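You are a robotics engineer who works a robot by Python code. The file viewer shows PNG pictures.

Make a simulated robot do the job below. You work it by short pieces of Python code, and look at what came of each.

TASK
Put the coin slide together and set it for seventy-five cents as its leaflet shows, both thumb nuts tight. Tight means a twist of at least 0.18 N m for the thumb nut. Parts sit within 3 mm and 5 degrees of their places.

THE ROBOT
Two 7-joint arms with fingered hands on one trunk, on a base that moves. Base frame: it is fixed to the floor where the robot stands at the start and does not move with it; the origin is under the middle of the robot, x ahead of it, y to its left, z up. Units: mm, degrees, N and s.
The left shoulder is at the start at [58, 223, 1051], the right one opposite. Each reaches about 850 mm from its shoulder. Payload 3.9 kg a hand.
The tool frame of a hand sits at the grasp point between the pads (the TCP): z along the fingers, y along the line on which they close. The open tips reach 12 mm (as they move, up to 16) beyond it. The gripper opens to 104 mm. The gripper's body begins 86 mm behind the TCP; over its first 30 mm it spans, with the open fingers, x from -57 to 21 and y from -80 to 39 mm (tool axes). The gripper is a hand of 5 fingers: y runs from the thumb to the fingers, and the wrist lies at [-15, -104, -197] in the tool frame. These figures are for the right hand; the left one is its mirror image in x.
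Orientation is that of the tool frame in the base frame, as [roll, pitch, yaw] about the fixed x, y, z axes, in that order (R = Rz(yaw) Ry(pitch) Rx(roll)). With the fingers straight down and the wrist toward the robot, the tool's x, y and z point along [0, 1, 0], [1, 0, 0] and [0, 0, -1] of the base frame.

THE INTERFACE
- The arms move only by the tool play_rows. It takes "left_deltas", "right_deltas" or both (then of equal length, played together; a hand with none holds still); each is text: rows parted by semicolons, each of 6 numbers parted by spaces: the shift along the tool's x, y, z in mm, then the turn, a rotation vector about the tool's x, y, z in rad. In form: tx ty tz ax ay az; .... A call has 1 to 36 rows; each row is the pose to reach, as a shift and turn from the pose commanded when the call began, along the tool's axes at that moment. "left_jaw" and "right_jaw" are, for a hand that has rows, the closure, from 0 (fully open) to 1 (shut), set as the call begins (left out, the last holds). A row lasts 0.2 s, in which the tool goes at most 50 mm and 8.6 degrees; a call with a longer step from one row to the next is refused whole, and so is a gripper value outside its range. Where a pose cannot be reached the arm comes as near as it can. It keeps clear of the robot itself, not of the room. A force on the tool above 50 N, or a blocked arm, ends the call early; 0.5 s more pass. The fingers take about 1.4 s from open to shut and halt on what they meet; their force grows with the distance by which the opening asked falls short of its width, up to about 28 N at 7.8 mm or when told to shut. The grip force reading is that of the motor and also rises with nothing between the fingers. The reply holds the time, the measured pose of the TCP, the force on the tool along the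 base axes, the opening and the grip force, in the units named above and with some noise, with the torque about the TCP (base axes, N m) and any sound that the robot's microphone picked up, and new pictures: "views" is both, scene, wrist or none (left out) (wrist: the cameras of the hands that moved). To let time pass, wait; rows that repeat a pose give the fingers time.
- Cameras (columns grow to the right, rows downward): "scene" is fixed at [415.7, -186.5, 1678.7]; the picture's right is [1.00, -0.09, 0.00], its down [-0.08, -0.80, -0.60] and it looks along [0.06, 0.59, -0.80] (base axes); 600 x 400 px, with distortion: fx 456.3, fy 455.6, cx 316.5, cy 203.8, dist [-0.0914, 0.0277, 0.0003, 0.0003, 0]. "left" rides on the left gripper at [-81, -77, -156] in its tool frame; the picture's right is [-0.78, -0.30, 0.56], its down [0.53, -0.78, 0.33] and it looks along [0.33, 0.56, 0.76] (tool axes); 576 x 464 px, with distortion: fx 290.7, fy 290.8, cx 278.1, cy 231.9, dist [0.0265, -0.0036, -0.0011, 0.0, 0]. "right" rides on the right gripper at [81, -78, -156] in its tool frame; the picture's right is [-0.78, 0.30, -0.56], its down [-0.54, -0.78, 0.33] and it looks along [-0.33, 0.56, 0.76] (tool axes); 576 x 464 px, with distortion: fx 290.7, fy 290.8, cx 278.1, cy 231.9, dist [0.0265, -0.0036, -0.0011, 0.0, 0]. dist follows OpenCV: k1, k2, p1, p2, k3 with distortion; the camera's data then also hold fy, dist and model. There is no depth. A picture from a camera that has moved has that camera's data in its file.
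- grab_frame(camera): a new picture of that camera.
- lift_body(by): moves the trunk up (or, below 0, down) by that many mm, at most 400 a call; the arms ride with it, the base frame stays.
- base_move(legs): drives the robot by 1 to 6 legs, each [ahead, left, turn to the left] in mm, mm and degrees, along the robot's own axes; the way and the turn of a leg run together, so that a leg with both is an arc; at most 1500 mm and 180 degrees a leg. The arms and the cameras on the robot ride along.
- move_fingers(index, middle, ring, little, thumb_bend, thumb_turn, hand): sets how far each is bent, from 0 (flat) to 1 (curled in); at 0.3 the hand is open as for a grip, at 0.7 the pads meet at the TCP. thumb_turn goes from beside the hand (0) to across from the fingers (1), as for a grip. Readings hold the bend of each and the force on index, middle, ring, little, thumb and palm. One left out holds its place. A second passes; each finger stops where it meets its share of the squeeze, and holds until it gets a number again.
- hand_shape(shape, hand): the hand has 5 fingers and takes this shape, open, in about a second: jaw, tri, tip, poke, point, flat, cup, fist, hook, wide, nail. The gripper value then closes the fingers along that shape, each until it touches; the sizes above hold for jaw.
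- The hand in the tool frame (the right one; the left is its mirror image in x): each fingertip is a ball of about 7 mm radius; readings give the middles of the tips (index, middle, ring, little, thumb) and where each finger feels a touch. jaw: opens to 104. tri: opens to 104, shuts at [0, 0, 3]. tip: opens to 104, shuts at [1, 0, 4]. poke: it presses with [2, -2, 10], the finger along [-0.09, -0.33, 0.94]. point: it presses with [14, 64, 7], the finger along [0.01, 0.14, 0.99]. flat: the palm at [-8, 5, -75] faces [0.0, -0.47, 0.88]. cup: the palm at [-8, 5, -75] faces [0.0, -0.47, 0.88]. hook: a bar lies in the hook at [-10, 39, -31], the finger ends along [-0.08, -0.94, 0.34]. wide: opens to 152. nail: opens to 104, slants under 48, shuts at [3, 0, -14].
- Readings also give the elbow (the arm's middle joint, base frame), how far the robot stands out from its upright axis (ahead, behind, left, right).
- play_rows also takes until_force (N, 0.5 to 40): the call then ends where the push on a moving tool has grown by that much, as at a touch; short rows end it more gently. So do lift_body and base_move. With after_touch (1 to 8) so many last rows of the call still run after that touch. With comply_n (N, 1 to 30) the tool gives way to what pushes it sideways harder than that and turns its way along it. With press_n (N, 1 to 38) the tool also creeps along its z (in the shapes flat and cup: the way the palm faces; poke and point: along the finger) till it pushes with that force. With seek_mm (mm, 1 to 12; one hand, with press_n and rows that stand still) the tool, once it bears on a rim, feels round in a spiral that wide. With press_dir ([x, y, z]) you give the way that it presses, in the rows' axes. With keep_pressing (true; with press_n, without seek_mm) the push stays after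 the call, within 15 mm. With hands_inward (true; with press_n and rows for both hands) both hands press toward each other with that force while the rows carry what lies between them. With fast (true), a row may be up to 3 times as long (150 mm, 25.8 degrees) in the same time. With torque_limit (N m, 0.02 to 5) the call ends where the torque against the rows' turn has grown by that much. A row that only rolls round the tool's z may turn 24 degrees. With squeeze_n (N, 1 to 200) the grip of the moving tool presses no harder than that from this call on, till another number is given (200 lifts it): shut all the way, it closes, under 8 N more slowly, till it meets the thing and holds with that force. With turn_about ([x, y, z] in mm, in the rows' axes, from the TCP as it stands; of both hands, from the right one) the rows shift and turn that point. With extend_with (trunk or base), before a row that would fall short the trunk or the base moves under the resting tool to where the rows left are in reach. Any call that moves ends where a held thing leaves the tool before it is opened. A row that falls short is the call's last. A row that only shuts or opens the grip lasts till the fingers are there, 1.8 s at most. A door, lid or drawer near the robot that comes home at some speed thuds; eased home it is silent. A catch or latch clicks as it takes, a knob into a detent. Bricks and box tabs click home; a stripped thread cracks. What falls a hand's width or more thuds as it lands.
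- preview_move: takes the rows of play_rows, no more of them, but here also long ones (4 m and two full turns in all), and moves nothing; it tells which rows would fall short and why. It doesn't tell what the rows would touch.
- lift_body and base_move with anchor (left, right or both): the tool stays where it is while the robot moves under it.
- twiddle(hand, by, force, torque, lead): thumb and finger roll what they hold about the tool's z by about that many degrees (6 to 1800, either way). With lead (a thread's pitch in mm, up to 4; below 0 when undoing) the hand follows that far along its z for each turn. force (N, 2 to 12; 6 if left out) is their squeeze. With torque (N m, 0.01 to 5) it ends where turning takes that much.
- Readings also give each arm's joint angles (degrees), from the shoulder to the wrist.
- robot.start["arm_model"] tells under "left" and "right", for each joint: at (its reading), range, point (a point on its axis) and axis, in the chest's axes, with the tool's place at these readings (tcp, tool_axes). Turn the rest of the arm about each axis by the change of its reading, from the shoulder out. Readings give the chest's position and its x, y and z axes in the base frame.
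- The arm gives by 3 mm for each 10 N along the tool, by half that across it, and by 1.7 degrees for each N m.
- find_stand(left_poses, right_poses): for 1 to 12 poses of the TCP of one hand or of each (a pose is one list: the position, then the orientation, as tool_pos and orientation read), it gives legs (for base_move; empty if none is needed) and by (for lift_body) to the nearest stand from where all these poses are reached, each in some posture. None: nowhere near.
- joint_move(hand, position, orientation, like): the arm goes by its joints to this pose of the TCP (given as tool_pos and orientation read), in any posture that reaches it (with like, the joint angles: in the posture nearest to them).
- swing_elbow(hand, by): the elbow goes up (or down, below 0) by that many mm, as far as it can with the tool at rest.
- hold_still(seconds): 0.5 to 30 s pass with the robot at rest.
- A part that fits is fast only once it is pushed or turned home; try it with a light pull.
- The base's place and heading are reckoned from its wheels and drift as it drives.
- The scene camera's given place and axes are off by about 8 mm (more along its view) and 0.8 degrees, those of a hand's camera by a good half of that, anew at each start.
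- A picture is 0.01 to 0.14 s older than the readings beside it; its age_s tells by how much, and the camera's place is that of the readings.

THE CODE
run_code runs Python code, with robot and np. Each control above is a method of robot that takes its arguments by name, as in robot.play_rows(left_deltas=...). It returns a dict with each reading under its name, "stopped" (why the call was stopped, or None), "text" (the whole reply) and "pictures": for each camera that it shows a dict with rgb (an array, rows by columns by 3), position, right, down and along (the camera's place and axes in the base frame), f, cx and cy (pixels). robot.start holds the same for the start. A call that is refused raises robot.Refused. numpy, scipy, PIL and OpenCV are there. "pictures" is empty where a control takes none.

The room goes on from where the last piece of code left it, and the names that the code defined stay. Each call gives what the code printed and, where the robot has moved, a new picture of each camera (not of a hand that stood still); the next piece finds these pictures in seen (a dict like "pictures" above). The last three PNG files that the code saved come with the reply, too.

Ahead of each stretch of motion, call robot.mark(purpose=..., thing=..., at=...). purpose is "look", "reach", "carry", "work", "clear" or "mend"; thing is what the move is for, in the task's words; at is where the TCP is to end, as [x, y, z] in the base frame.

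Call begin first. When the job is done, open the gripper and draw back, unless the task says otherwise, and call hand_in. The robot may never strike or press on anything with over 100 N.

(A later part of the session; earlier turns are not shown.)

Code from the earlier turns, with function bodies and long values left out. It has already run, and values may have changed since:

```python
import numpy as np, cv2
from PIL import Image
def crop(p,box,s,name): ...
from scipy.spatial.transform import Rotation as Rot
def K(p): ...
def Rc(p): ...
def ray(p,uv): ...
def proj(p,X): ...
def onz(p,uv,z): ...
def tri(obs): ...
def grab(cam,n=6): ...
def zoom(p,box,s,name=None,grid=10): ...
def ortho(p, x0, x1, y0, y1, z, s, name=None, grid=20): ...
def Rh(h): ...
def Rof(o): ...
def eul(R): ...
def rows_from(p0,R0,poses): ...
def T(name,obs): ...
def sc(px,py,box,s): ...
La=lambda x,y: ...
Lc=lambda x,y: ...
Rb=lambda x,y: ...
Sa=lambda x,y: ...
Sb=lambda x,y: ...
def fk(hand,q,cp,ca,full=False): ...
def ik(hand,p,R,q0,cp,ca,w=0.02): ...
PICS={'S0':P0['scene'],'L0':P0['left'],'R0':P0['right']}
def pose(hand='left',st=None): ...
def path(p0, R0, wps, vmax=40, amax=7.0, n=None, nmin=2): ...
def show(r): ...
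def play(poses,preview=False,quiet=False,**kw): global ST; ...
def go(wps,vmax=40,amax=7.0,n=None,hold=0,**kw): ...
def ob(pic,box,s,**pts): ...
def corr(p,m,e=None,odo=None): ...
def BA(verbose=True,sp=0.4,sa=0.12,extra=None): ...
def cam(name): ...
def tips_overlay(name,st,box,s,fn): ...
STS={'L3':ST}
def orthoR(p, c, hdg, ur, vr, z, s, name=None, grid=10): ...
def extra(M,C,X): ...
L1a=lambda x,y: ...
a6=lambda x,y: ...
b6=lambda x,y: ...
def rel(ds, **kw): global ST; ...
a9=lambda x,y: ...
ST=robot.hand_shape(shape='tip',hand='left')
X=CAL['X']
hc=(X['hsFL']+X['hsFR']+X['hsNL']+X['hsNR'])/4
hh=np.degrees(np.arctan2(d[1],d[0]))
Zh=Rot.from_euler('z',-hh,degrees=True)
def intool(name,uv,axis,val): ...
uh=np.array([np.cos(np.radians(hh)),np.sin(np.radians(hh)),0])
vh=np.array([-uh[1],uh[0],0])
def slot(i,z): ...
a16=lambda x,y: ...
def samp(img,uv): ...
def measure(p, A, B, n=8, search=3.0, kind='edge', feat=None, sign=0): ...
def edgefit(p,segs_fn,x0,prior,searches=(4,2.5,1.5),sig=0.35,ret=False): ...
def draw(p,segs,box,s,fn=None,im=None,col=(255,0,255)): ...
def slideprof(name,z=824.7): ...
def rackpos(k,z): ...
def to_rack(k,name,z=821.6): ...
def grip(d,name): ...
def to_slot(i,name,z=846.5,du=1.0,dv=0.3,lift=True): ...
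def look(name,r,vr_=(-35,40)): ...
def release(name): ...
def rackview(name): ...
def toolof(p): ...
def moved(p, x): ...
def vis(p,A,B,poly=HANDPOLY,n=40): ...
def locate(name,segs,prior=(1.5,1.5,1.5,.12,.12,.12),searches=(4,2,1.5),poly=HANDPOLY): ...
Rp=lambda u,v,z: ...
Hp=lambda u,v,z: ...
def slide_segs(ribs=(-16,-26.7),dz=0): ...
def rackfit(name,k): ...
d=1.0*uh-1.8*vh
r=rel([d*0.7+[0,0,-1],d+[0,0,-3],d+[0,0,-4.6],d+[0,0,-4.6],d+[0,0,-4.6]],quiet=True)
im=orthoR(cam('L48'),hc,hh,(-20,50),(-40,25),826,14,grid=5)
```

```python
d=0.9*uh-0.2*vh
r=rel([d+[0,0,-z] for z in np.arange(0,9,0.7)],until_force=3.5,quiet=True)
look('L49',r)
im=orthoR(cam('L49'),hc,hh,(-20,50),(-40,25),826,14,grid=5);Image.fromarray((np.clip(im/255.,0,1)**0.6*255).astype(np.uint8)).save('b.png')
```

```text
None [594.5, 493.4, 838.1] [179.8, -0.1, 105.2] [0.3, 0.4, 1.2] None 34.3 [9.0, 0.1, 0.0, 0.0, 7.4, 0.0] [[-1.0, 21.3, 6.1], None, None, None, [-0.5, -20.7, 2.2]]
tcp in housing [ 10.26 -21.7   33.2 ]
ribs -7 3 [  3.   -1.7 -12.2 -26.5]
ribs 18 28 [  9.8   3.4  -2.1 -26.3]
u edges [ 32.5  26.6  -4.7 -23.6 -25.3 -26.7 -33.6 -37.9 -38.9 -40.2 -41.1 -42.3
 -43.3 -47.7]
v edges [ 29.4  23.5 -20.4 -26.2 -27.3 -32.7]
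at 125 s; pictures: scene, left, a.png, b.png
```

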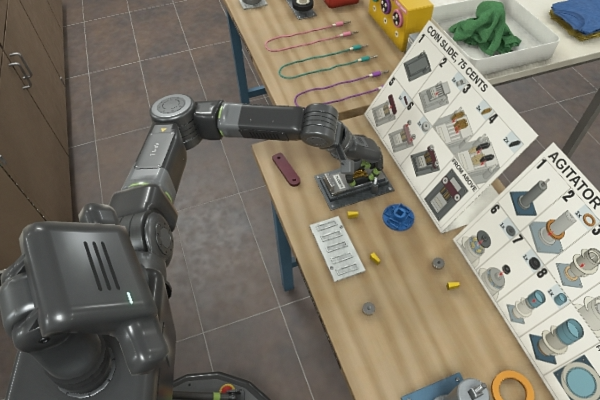

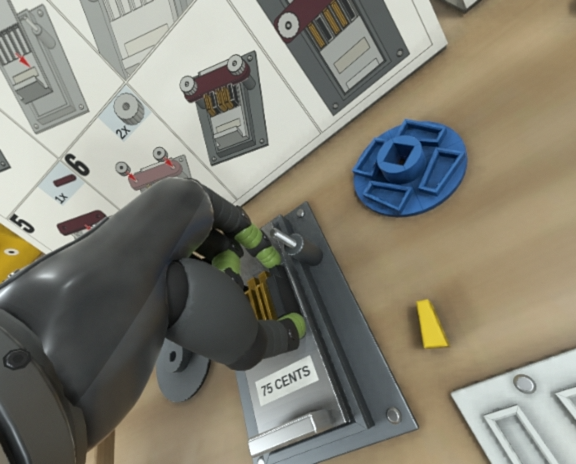

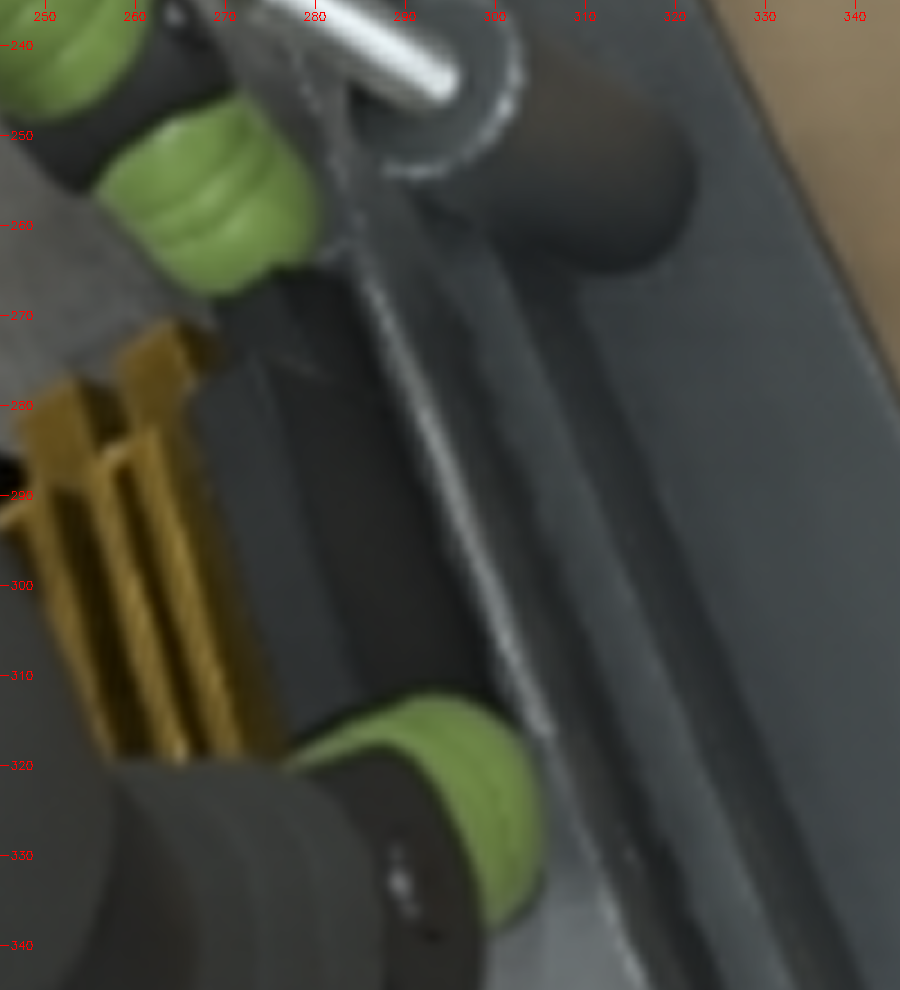

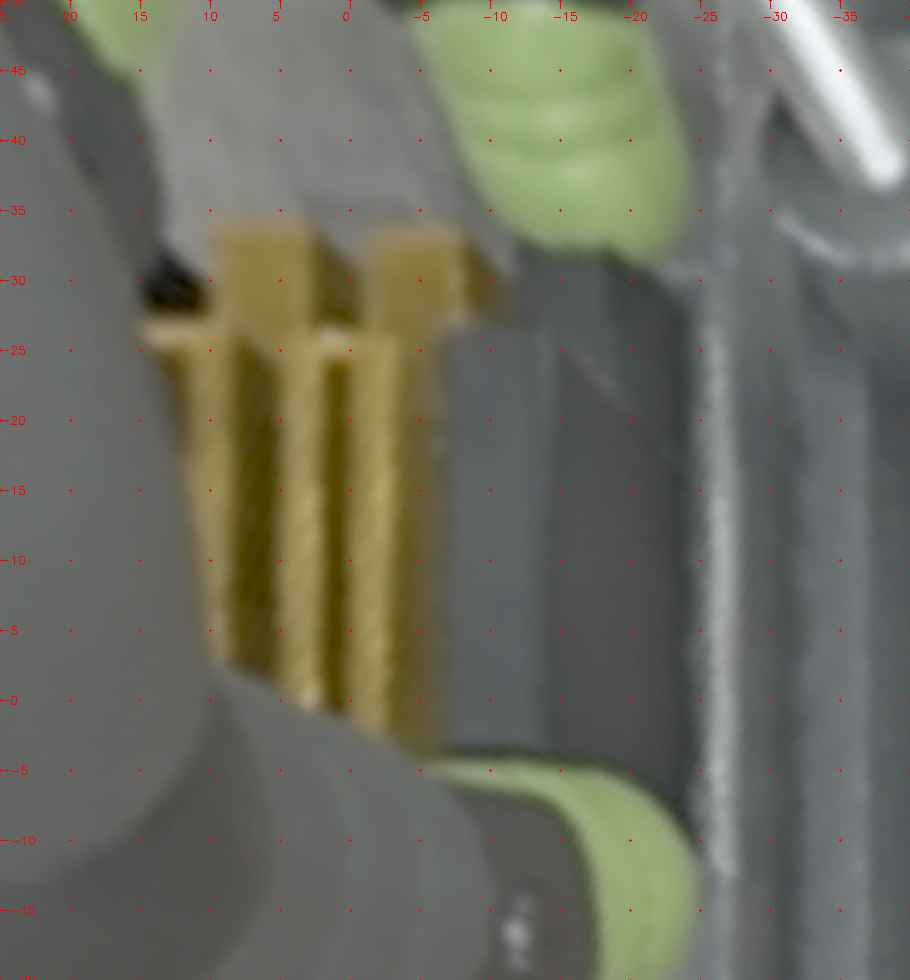

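```python
release('L50')
im=orthoR(cam('L50'),hc,hh,(-20,50),(-35,30),826,12,grid=5);Image.fromarray((np.clip(im/255.,0,1)**0.6*255).astype(np.uint8)).save('c.png')
zoom(PICS['L13'],(95,370,205,464),10,'a.png')
zoom(PICS['L1'],(280,385,360,464),12,'b.png')
```

```text
released [594.5, 493.5, 837.8] 54.8 [1.7, 0.4, 1.5]
at 126 s; pictures: scene, left, c.png, a.png, b.png
```

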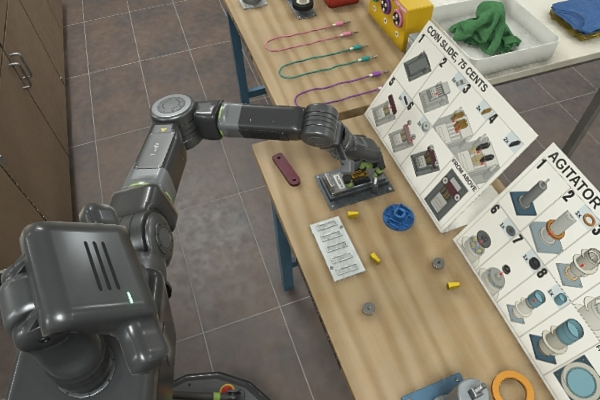

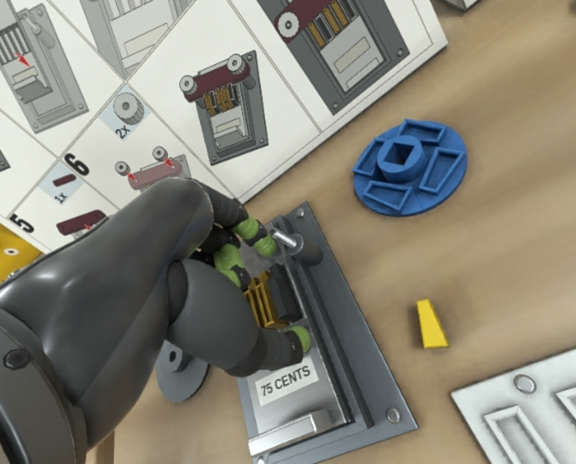

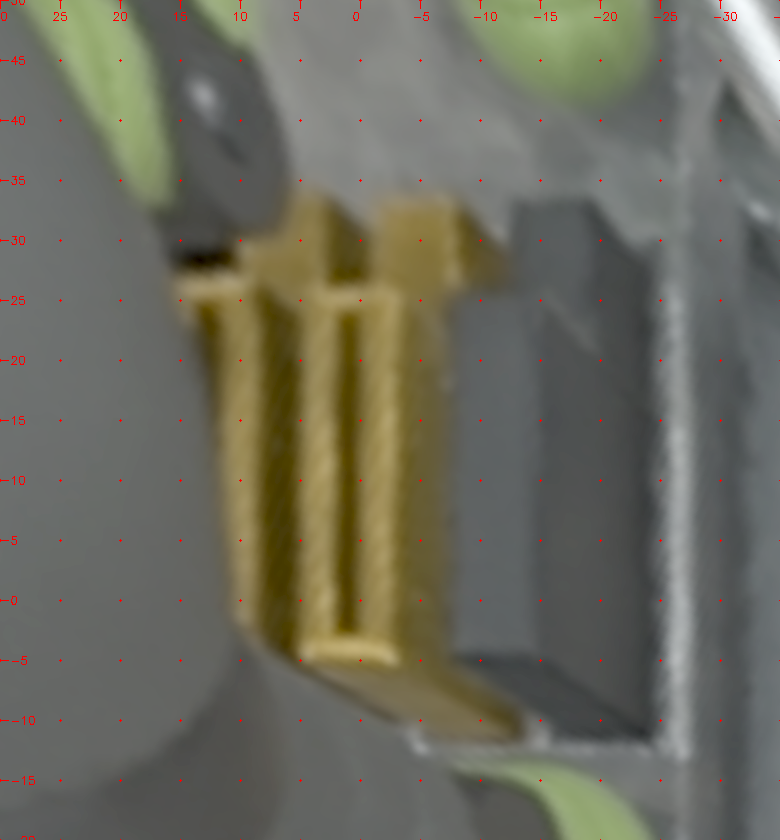

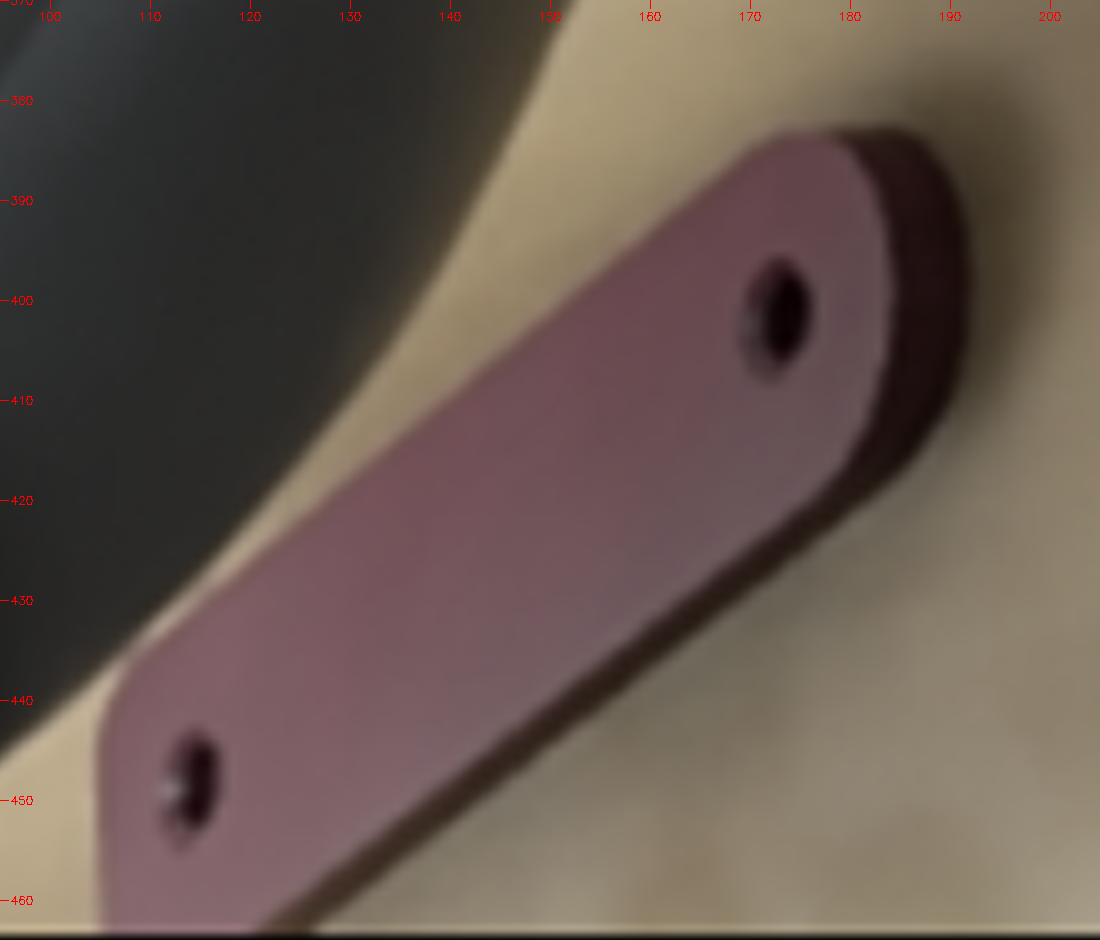

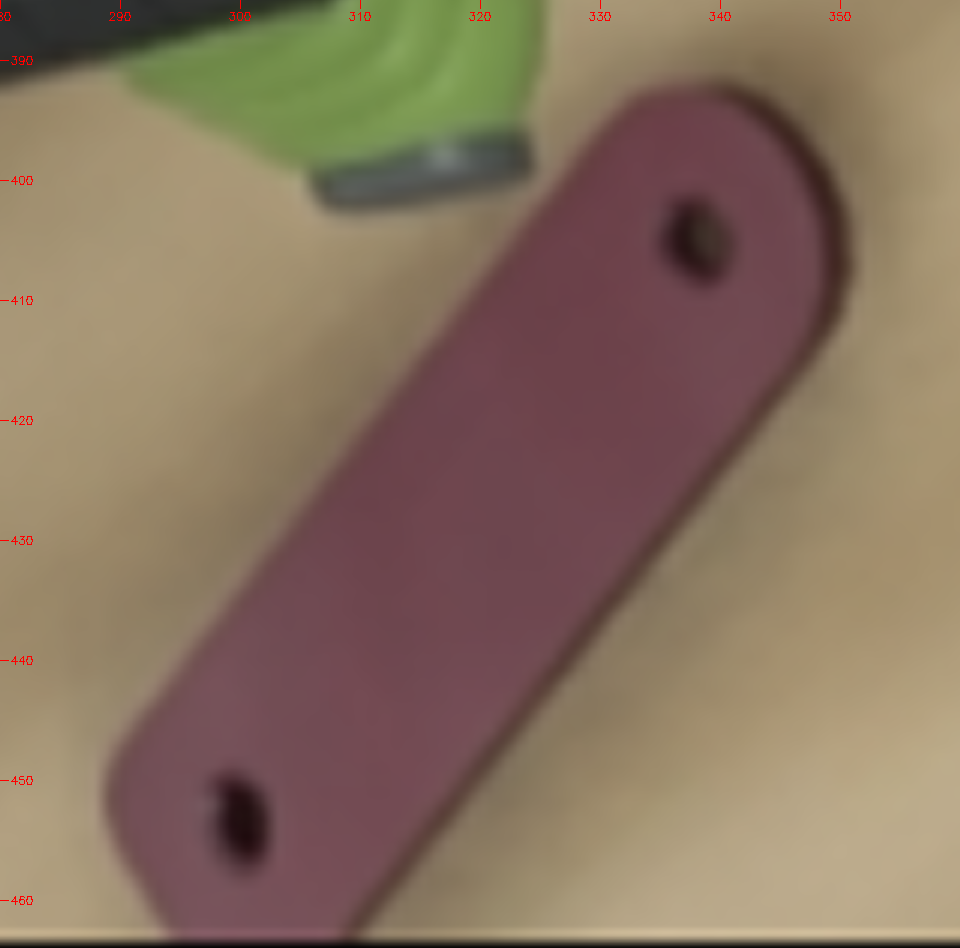

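```python
a13=lambda x,y:sc(x,y,(95,370),10); b1=lambda x,y:sc(x,y,(280,385),12)
for nm,a,b,c in (('R',a13(775,319),b1(697,241),Sa(237,346)),('L',a13(190,788),b1(238,820),Sa(128,191))):
    print(nm,tri([(cam('L13'),a),(cam('L1'),b),(cam('S0'),c)]))
for z in (808,809,810,811):
    h2=onz(cam('L13'),[a13(775,319),a13(190,788)],z); print(z,h2.round(1).tolist(),np.linalg.norm(h2[0]-h2[1]))
    # side face height at the round end
    e=onz(cam('L13'),[a13(893,300)],z)[0]
    print('   side',[(t,np.round((proj(cam('L13'),e-[0,0,t])[0]-[95,370])*10).tolist()) for t in (8,9,10,11)])
bc=(X['barL']+X['barR'])/2; bh=np.degrees(np.arctan2(*(X['barL']-X['barR'])[1::-1]))-90;print(bc,bh)
Image.fromarray(np.vstack([orthoR(cam(n),bc,bh,(-22,22),(-65,65),810,7) for n in ('L13','L1','S0')])).save('a.png')
```

```text
R (array([434.24504293, 530.62603324, 809.26125907]), [array([-0.1, -0.4]), array([-0.,  0.]), array([-0.1,  0.1])])
L (array([400.27214578, 606.96349427, 809.32874337]), [array([-0. , -0.6]), array([0.1, 0.4]), array([-0.,  0.])])
808 [[433.9, 532.0, 808.0], [399.5, 608.9, 808.0]] 84.26479032606531
   side [(8, [967.0, 291.0]), (9, [976.0, 289.0]), (10, [985.0, 288.0]), (11, [993.0, 287.0])]
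809 [[434.0, 530.7, 809.0], [399.7, 607.3, 809.0]] 83.82950291482041
   side [(8, [967.0, 291.0]), (9, [976.0, 289.0]), (10, [985.0, 288.0]), (11, [994.0, 287.0])]
810 [[434.0, 529.5, 810.0], [400.0, 605.6, 810.0]] 83.39421550357548
   side [(8, [967.0, 290.0]), (9, [977.0, 289.0]), (10, [986.0, 288.0]), (11, [994.0, 287.0])]
811 [[434.1, 528.3, 811.0], [400.2, 604.0, 811.0]] 82.95892809233048
   side [(8, [968.0, 290.0]), (9, [977.0, 289.0]), (10, [986.0, 288.0]), (11, [995.0, 287.0])]
[417.44527371 568.13552863 810.29461974] 23.963309730862562
at 126 s; pictures: a.png
```

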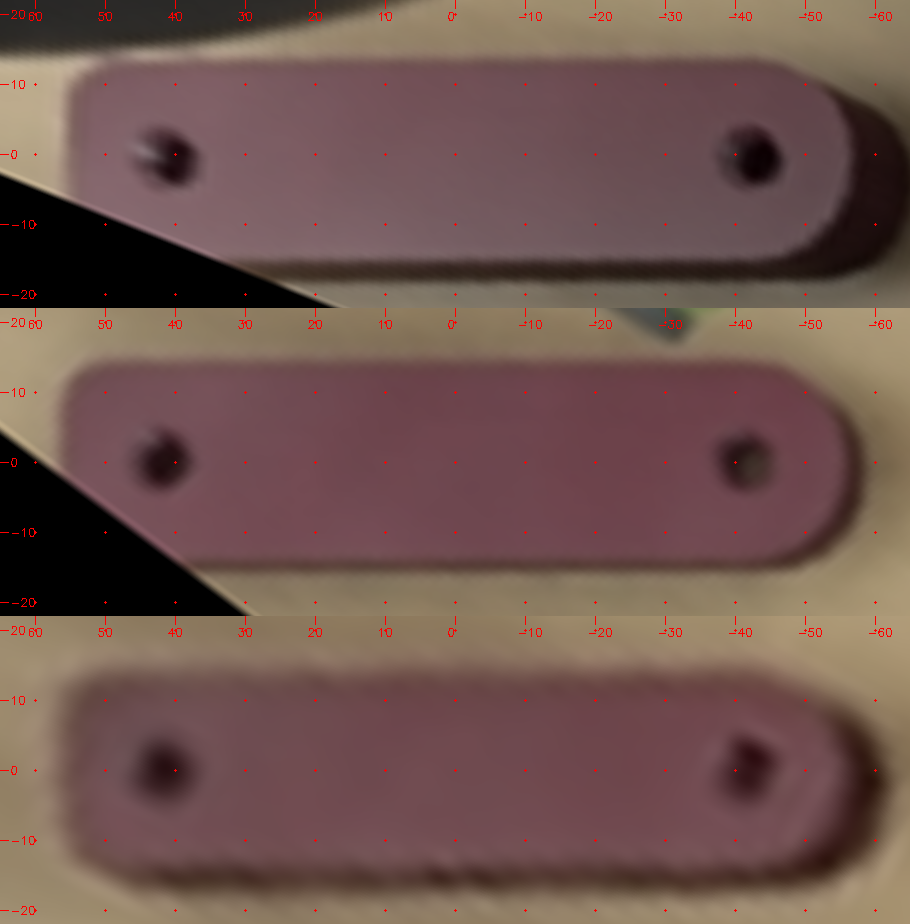

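```python
bc=np.array([417.2,568.8,808.6]);bh=24.0
ub=np.array([np.cos(np.radians(bh)),np.sin(np.radians(bh)),0]);vb=np.array([-ub[1],ub[0],0]);Zb=Rot.from_euler('z',-bh,degrees=True)
p0,R0=pose()
t=bc+38*vb; t[2]=835
w=[(p0+[0,0,30],R0),([560,520,885],Rh(17))]
ps=[(p0+[0,0,3],R0)]+path(p0+[0,0,3],R0,w,vmax=22)
play(ps+[([450,585,875],Rh(22)),(t,Rh(bh)),(t-[0,0,24],Rh(bh))],preview=True)
robot.mark(purpose="clear",thing="black insert",at=[560,520,885])
r=play(ps,quiet=True)
robot.mark(purpose="reach",thing="bar",at=[float(v) for v in t])
ST=robot.hand_shape(shape='tri',hand='left')
PICS['L51']=grab('left',8);STS['L51']=ST
r=go([([440,590,868],Rh(23)),(t,Rh(bh))],vmax=26,hold=2,left_jaw=0.52)
print(r['left_elbow'])
PICS['L52']=grab('left',8);STS['L52']=ST
zoom(PICS['L51'],(240,170,420,380),5.5,'a.png')
Image.fromarray(orthoR(cam('L52'),bc,bh,(-35,35),(-65,65),808.6,8,grid=5)).save('b.png')
print(Zb.apply(pose()[0]-bc),Zb.apply(toolof(cam('L52'))[0]-bc))
```

```text
every row is in reach
left fingertips at the last pose, as now bent (base frame): [[433.0, 617.0, 806.0], [395.0, 609.0, 858.0], [386.0, 623.0, 866.0], [380.0, 634.0, 872.0], [370.0, 589.0, 807.0]]
stopped: None
   time_s: 133.4
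   left_tool_pos: [403.6, 603.8, 837.6]
   left_orientation: [180.0, -0.1, 113.8]
   left_wrist_force: [0.4, 0.2, -0.2]
   left_mean force: [-0.02, 0.07, -0.12]
   left_ft_torque: [-0.05, -0.01, 0.03]
   left_gripper_width: 49.5
   left_gripper_force: 0.0
   left_shape: tri
   left_bend: [0.51, 0.51, 0.95, 0.96, 0.5, 1.0]
   left_finger forces: [0.0, 0.0, 0.0, 0.0, 0.1, 0.0]
   left_fingertips: [[-8.9, 31.9, 4.1], [9.3, 32.5, 4.5], [25.0, -7.7, -55.5], [36.3, -8.4, -62.2], [-0.1, -33.1, 3.0]]
   left_joint angles: [45.4, 126.9, -70.3, 113.9, 90.8, -19.5, 26.0]
   left joints allow a turn about the tool's z of: [0.0, 0.0]
[62.6, 499.9, 1200.7]
[ 1.81156428 37.50570936 29.        ] [ 2.16525531 37.69849204 28.63914683]
at 133 s; pictures: scene, left, a.png, b.png
```

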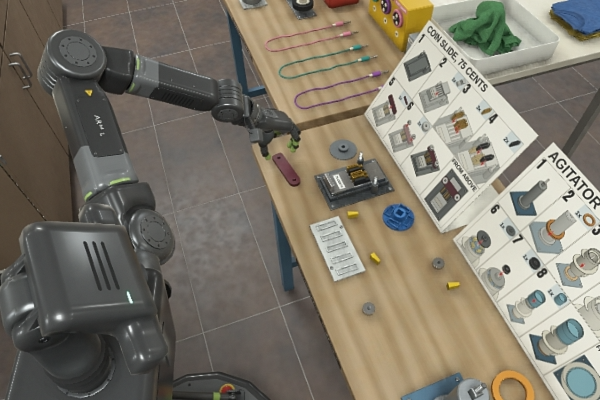

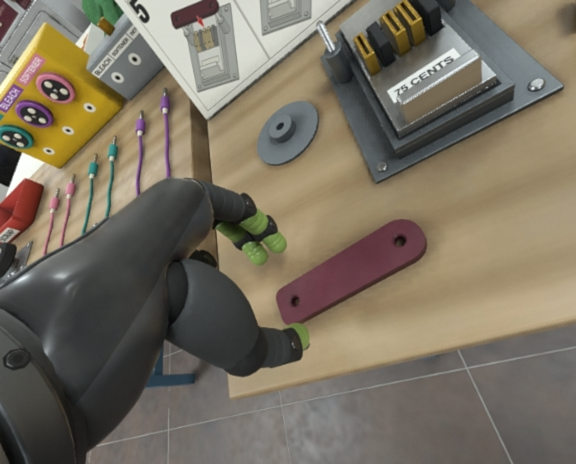

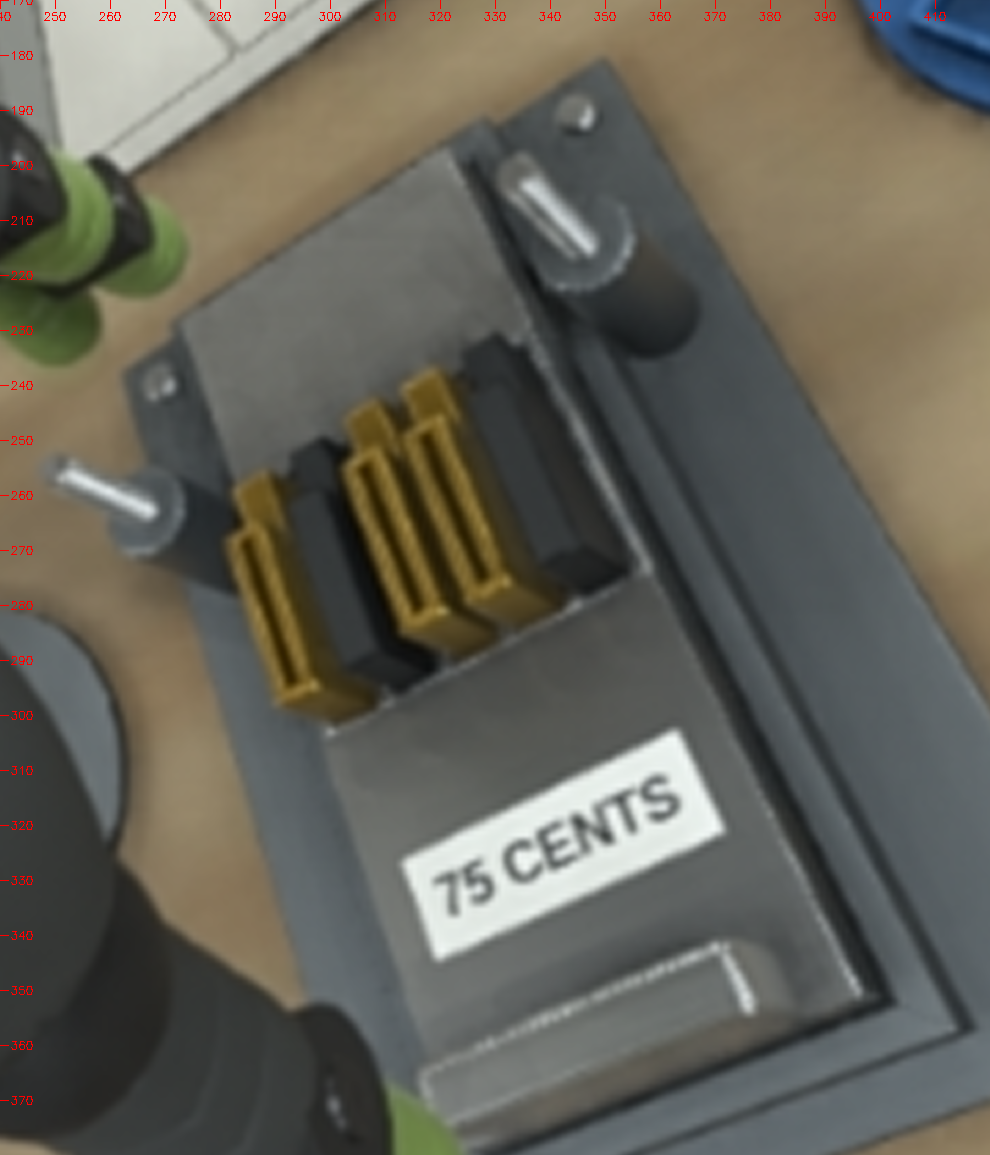

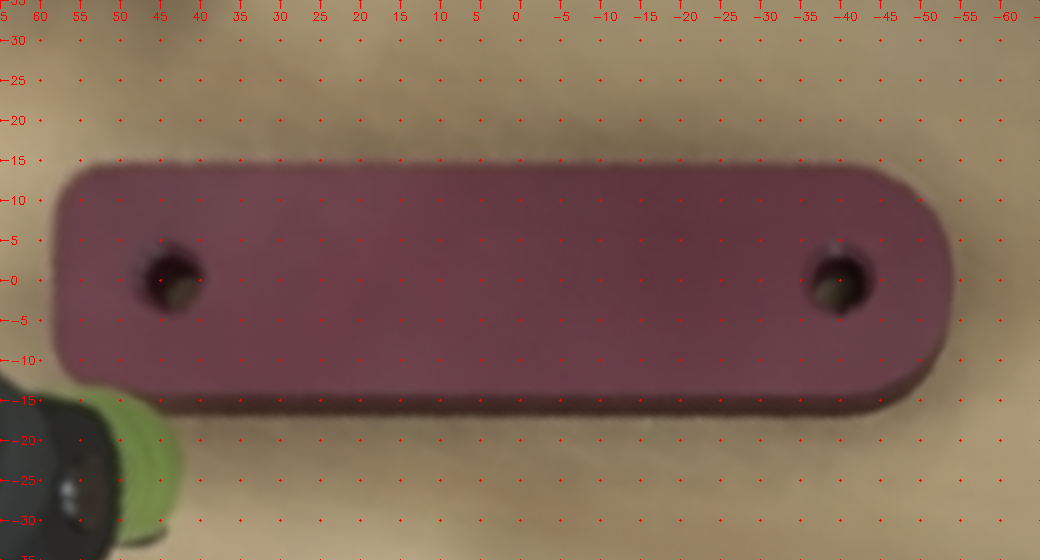

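```python
d=-1.7*ub+2.4*vb
ds=[[*(d*f+[0,0,-z]),0.2*f] for f,z in [(0.5,3),(1,8),(1,13),(1,17.5),(1,20.5),(1,22)]+[(1,z) for z in np.arange(22.8,29,0.7)]]
p0,R0=pose()
play([(p0+d+[0,0,-28],R0)],preview=True)
robot.mark(purpose="reach",thing="bar",at=[float(v) for v in p0+d+[0,0,-25]])
r=rel(ds,until_force=2.5,left_jaw=0.57)
PICS['L53']=grab('left',8);STS['L53']=ST
Image.fromarray(orthoR(cam('L53'),bc,bh,(-35,35),(-65,65),808.6,8,grid=5)).save('b.png')
print(Zb.apply(pose()[0]-bc),Zb.apply(toolof(cam('L53'))[0]-bc))
```

```text
every row is in reach
left fingertips at the last pose, as now bent (base frame): [[433.0, 611.0, 804.0], [426.0, 627.0, 804.0], [383.0, 625.0, 863.0], [379.0, 635.0, 870.0], [370.0, 592.0, 805.0]]
stopped: stopped in row 13 (left hand): the force on the tool changed by as much as was asked; the commanded pose now lies on the row's line, as far along as the tool got
   time_s: 136.5
   left_tool_pos: [402.2, 606.6, 813.0]
   left_orientation: [180.0, -0.1, 113.8]
   left_wrist_force: [-0.7, 0.7, 0.2]
   left_ft_torque: [-0.01, -0.02, -0.02]
   left_gripper_width: 45.0
   left_gripper_force: 0.1
   left_shape: tri
   left_bend: [0.52, 0.53, 0.95, 0.96, 0.52, 1.0]
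   left_finger forces: [0.3, 0.0, 0.0, 0.0, 0.0, 0.0]
   left_fingertips: [[-9.1, 29.8, 4.6], [9.8, 29.9, 3.9], [25.8, -7.1, -55.4], [36.1, -8.2, -61.4], [-1.2, -31.4, 2.2]]
   left_joint angles: [44.4, 124.5, -73.3, 113.1, 83.6, -16.1, 31.8]
   left joints allow a turn about the tool's z of: [0.0, 0.0]
   stopped in row 13 (left hand): the force on the tool changed by as much as was asked; the commanded pose now lies on the row's line, as far along as the tool got
[ 1.67146324 40.63306795  4.4       ] [ 1.60638734 41.14256049  2.61019743]
at 136 s; pictures: scene, left, b.png
```

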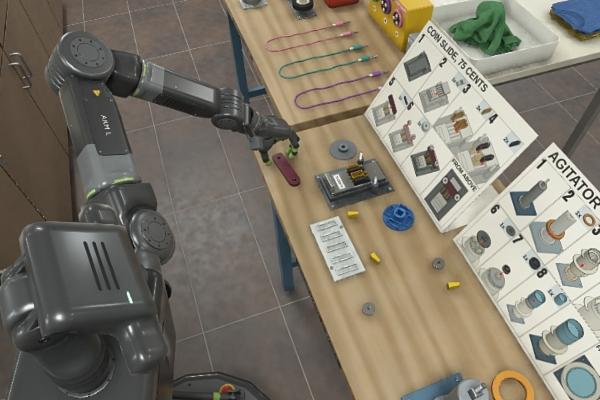

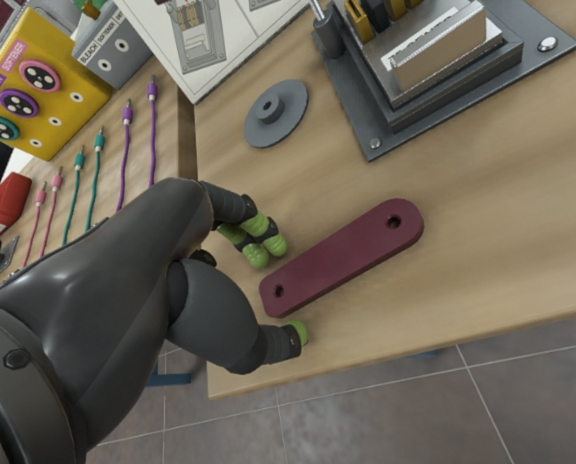

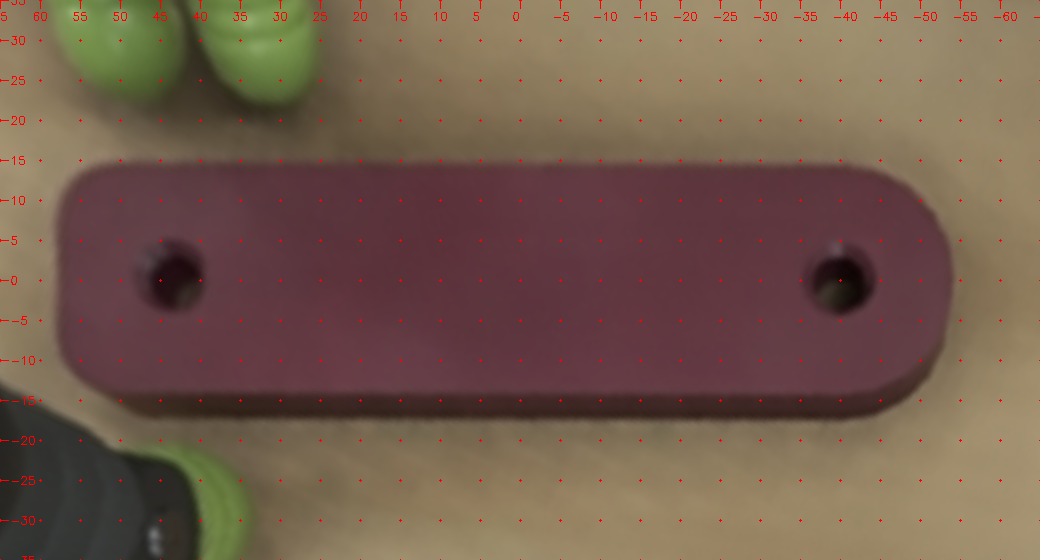

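```python
r=rel([-0.8*ub-1.6*vb+[0,0,0.2]],left_jaw=1.0,squeeze_n=14)
PICS['L54']=grab('left',8);STS['L54']=ST
Image.fromarray(orthoR(cam('L54'),bc,bh,(-35,35),(-65,65),808.6,8,grid=5)).save('b.png')
```

```text
stopped: None
   time_s: 137.1
   left_tool_pos: [401.4, 604.2, 812.1]
   left_orientation: [180.0, -0.1, 113.8]
   left_wrist_force: [-1.2, -0.4, 0.0]
   left_ft_torque: [0.02, 0.0, 0.0]
   left_gripper_width: 33.7
   left_gripper_force: 0.0
   left_shape: tri
   left_bend: [0.58, 0.58, 0.95, 0.96, 0.56, 1.0]
   left_finger forces: [0.0, 0.0, 0.0, 0.0, 0.0, 0.1]
   left_fingertips: [[-9.2, 22.9, 3.9], [8.9, 22.6, 3.5], [25.8, -7.1, -55.4], [36.1, -8.2, -61.4], [0.8, -24.7, 3.1]]
   left_joint angles: [44.5, 124.7, -73.4, 113.7, 82.4, -16.2, 33.1]
   left joints allow a turn about the tool's z of: [0.0, 0.0]
at 137 s; pictures: scene, left, b.png
```

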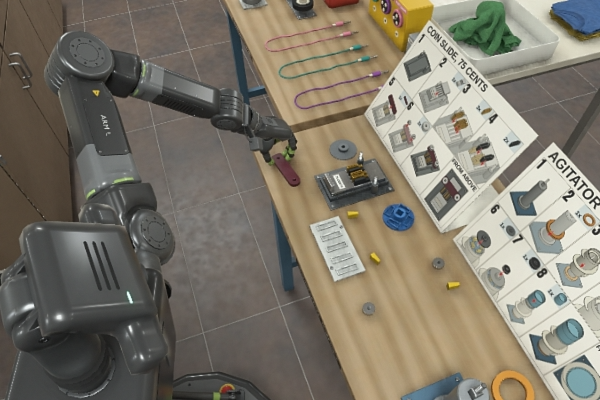

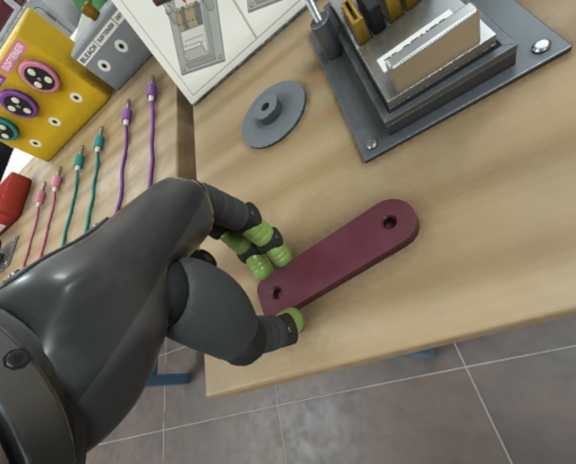

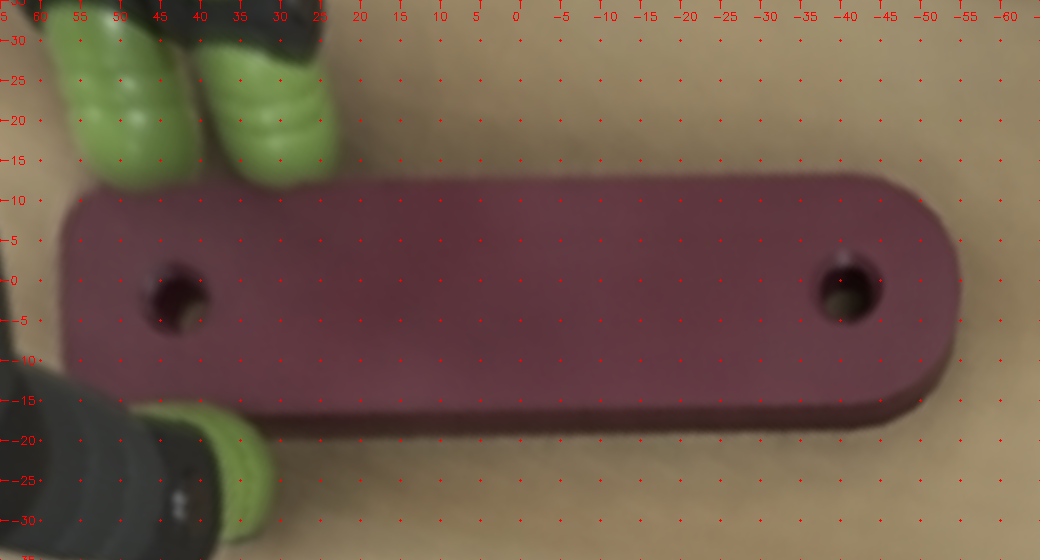

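```python
r=rel([[0,0,0]]*2,quiet=True)
print(r['left_gripper_width'],r['left_gripper_force'],r['left_finger forces'],r.get('left_touch'),r['left_fingertips'],r['left_mean force'])
PICS['L55']=grab('left',8);STS['L55']=ST
if r['left_gripper_force']>6:
    robot.mark(purpose="carry",thing="bar",at=[float(v) for v in Hp(33.6,38,878)])
    r=rel([[0,0,1.5],[0,0,4],[0,0,7]])
    PICS['L56']=grab('left',8);STS['L56']=ST
    Image.fromarray(np.vstack([zoom(PICS[n],(240,185,440,335),4) for n in ('L55','L56')])).save('a.png')
```

```text
21.6 14.1 [7.7, 5.9, 0.1, 0.1, 13.2, 0.0] [[-9.7, 13.5, 4.9], [7.3, 12.8, 4.3], None, None, [-0.8, -15.8, 3.9]] [[-8.8, 17.7, 4.8], [7.8, 16.8, 3.3], [25.1, -7.0, -60.1], [35.8, -6.7, -67.1], [-0.3, -20.8, 3.2]] [0.1, 0.32, 0.57]
stopped: None
   time_s: 139.3
   left_tool_pos: [399.1, 605.3, 818.1]
   left_orientation: [180.0, -0.2, 113.8]
   left_wrist_force: [-0.3, -0.3, 0.0]
   left_ft_torque: [0.01, -0.01, -0.02]
   left_gripper_width: 21.0
   left_gripper_force: 14.2
   left_shape: tri
   left_bend: [0.61, 0.63, 1.0, 1.0, 0.6, 1.0]
   left_finger forces: [7.3, 5.6, 0.0, 0.1, 12.8, 0.1]
   left_fingertips: [[-8.8, 17.7, 4.8], [8.3, 16.6, 4.7], [24.7, -5.1, -64.9], [37.2, -6.3, -70.8], [-0.3, -20.8, 3.2]]
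   left_touch: [[-9.3, 13.3, 5.1], [6.6, 11.7, 4.0], -, -, [-0.8, -16.5, 4.2]]
   left_joint angles: [44.4, 125.6, -72.8, 114.0, 84.6, -16.4, 31.2]
   left joints allow a turn about the tool's z of: [0.0, 0.0]
at 139 s; pictures: scene, left, a.png
```

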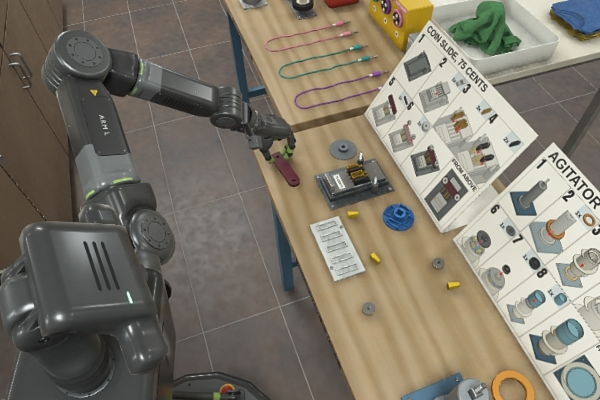

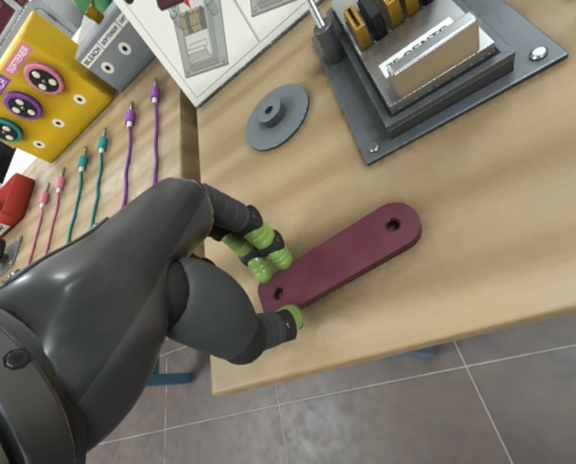

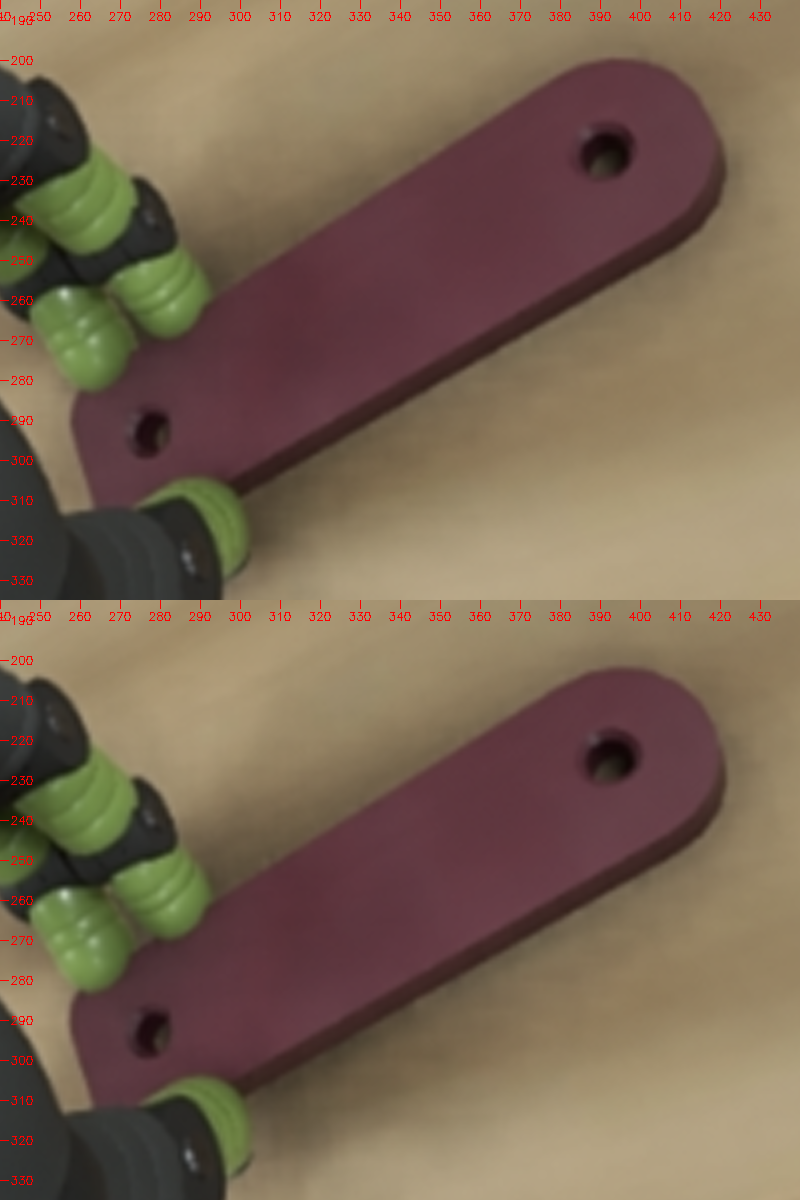

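```python
p0,R0=pose()
t=Hp(34.5,37.5,884)
w=[(p0+[2,0,30],R0),([480,590,892],Rh(20)),(t+[-10,2,8],Rh(hh+0.8)),(t,Rh(hh+0.8))]
r=go(w,vmax=22,hold=3)
PICS['L57']=grab('left',8);STS['L57']=ST
zoom(PICS['L57'],(240,170,450,350),5.5,'a.png')
Image.fromarray(np.vstack([orthoR(cam('L57'),hc,hh,(5,65),(-65,65),z,8,grid=5) for z in (859,pose()[0][2]-3.8)])).save('b.png')
print(Zh.apply(pose()[0]-hc*[1,1,0]),Zh.apply(toolof(cam('L57'))[0]-hc*[1,1,0]))
```

```text
stopped: stopped in row 8 (left hand): the held thing left the tool; the commanded pose is now the measured one
   time_s: 141.2
   left_tool_pos: [447.8, 596.1, 886.8]
   left_orientation: [-179.8, 0.1, 111.5]
   left_wrist_force: [-0.4, 0.6, 0.9]
   left_ft_torque: [-0.01, 0.0, 0.0]
   left_gripper_width: 2.1
   left_gripper_force: 0.1
   left_shape: tri
   left_bend: [0.69, 0.69, 0.95, 0.96, 0.69, 1.0]
   left_finger forces: [0.0, 0.0, 0.0, 0.0, 0.1, 0.0]
   left_fingertips: [[-9.1, 8.1, 4.0], [8.1, 7.8, 4.3], [25.3, -7.5, -55.4], [35.6, -8.5, -61.8], [0.0, -11.1, 2.4]]
   left_joint angles: [44.8, 124.2, -57.5, 109.9, 99.2, -30.9, 19.9]
   left joints allow a turn about the tool's z of: [110.0, -190.0]
   stopped in row 8 (left hand): the held thing left the tool; the commanded pose is now the measured one
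[-104.73822705  115.57582181  886.8       ] [-103.61508789  117.340801    885.59675777]
at 141 s; pictures: scene, left, a.png, b.png
```

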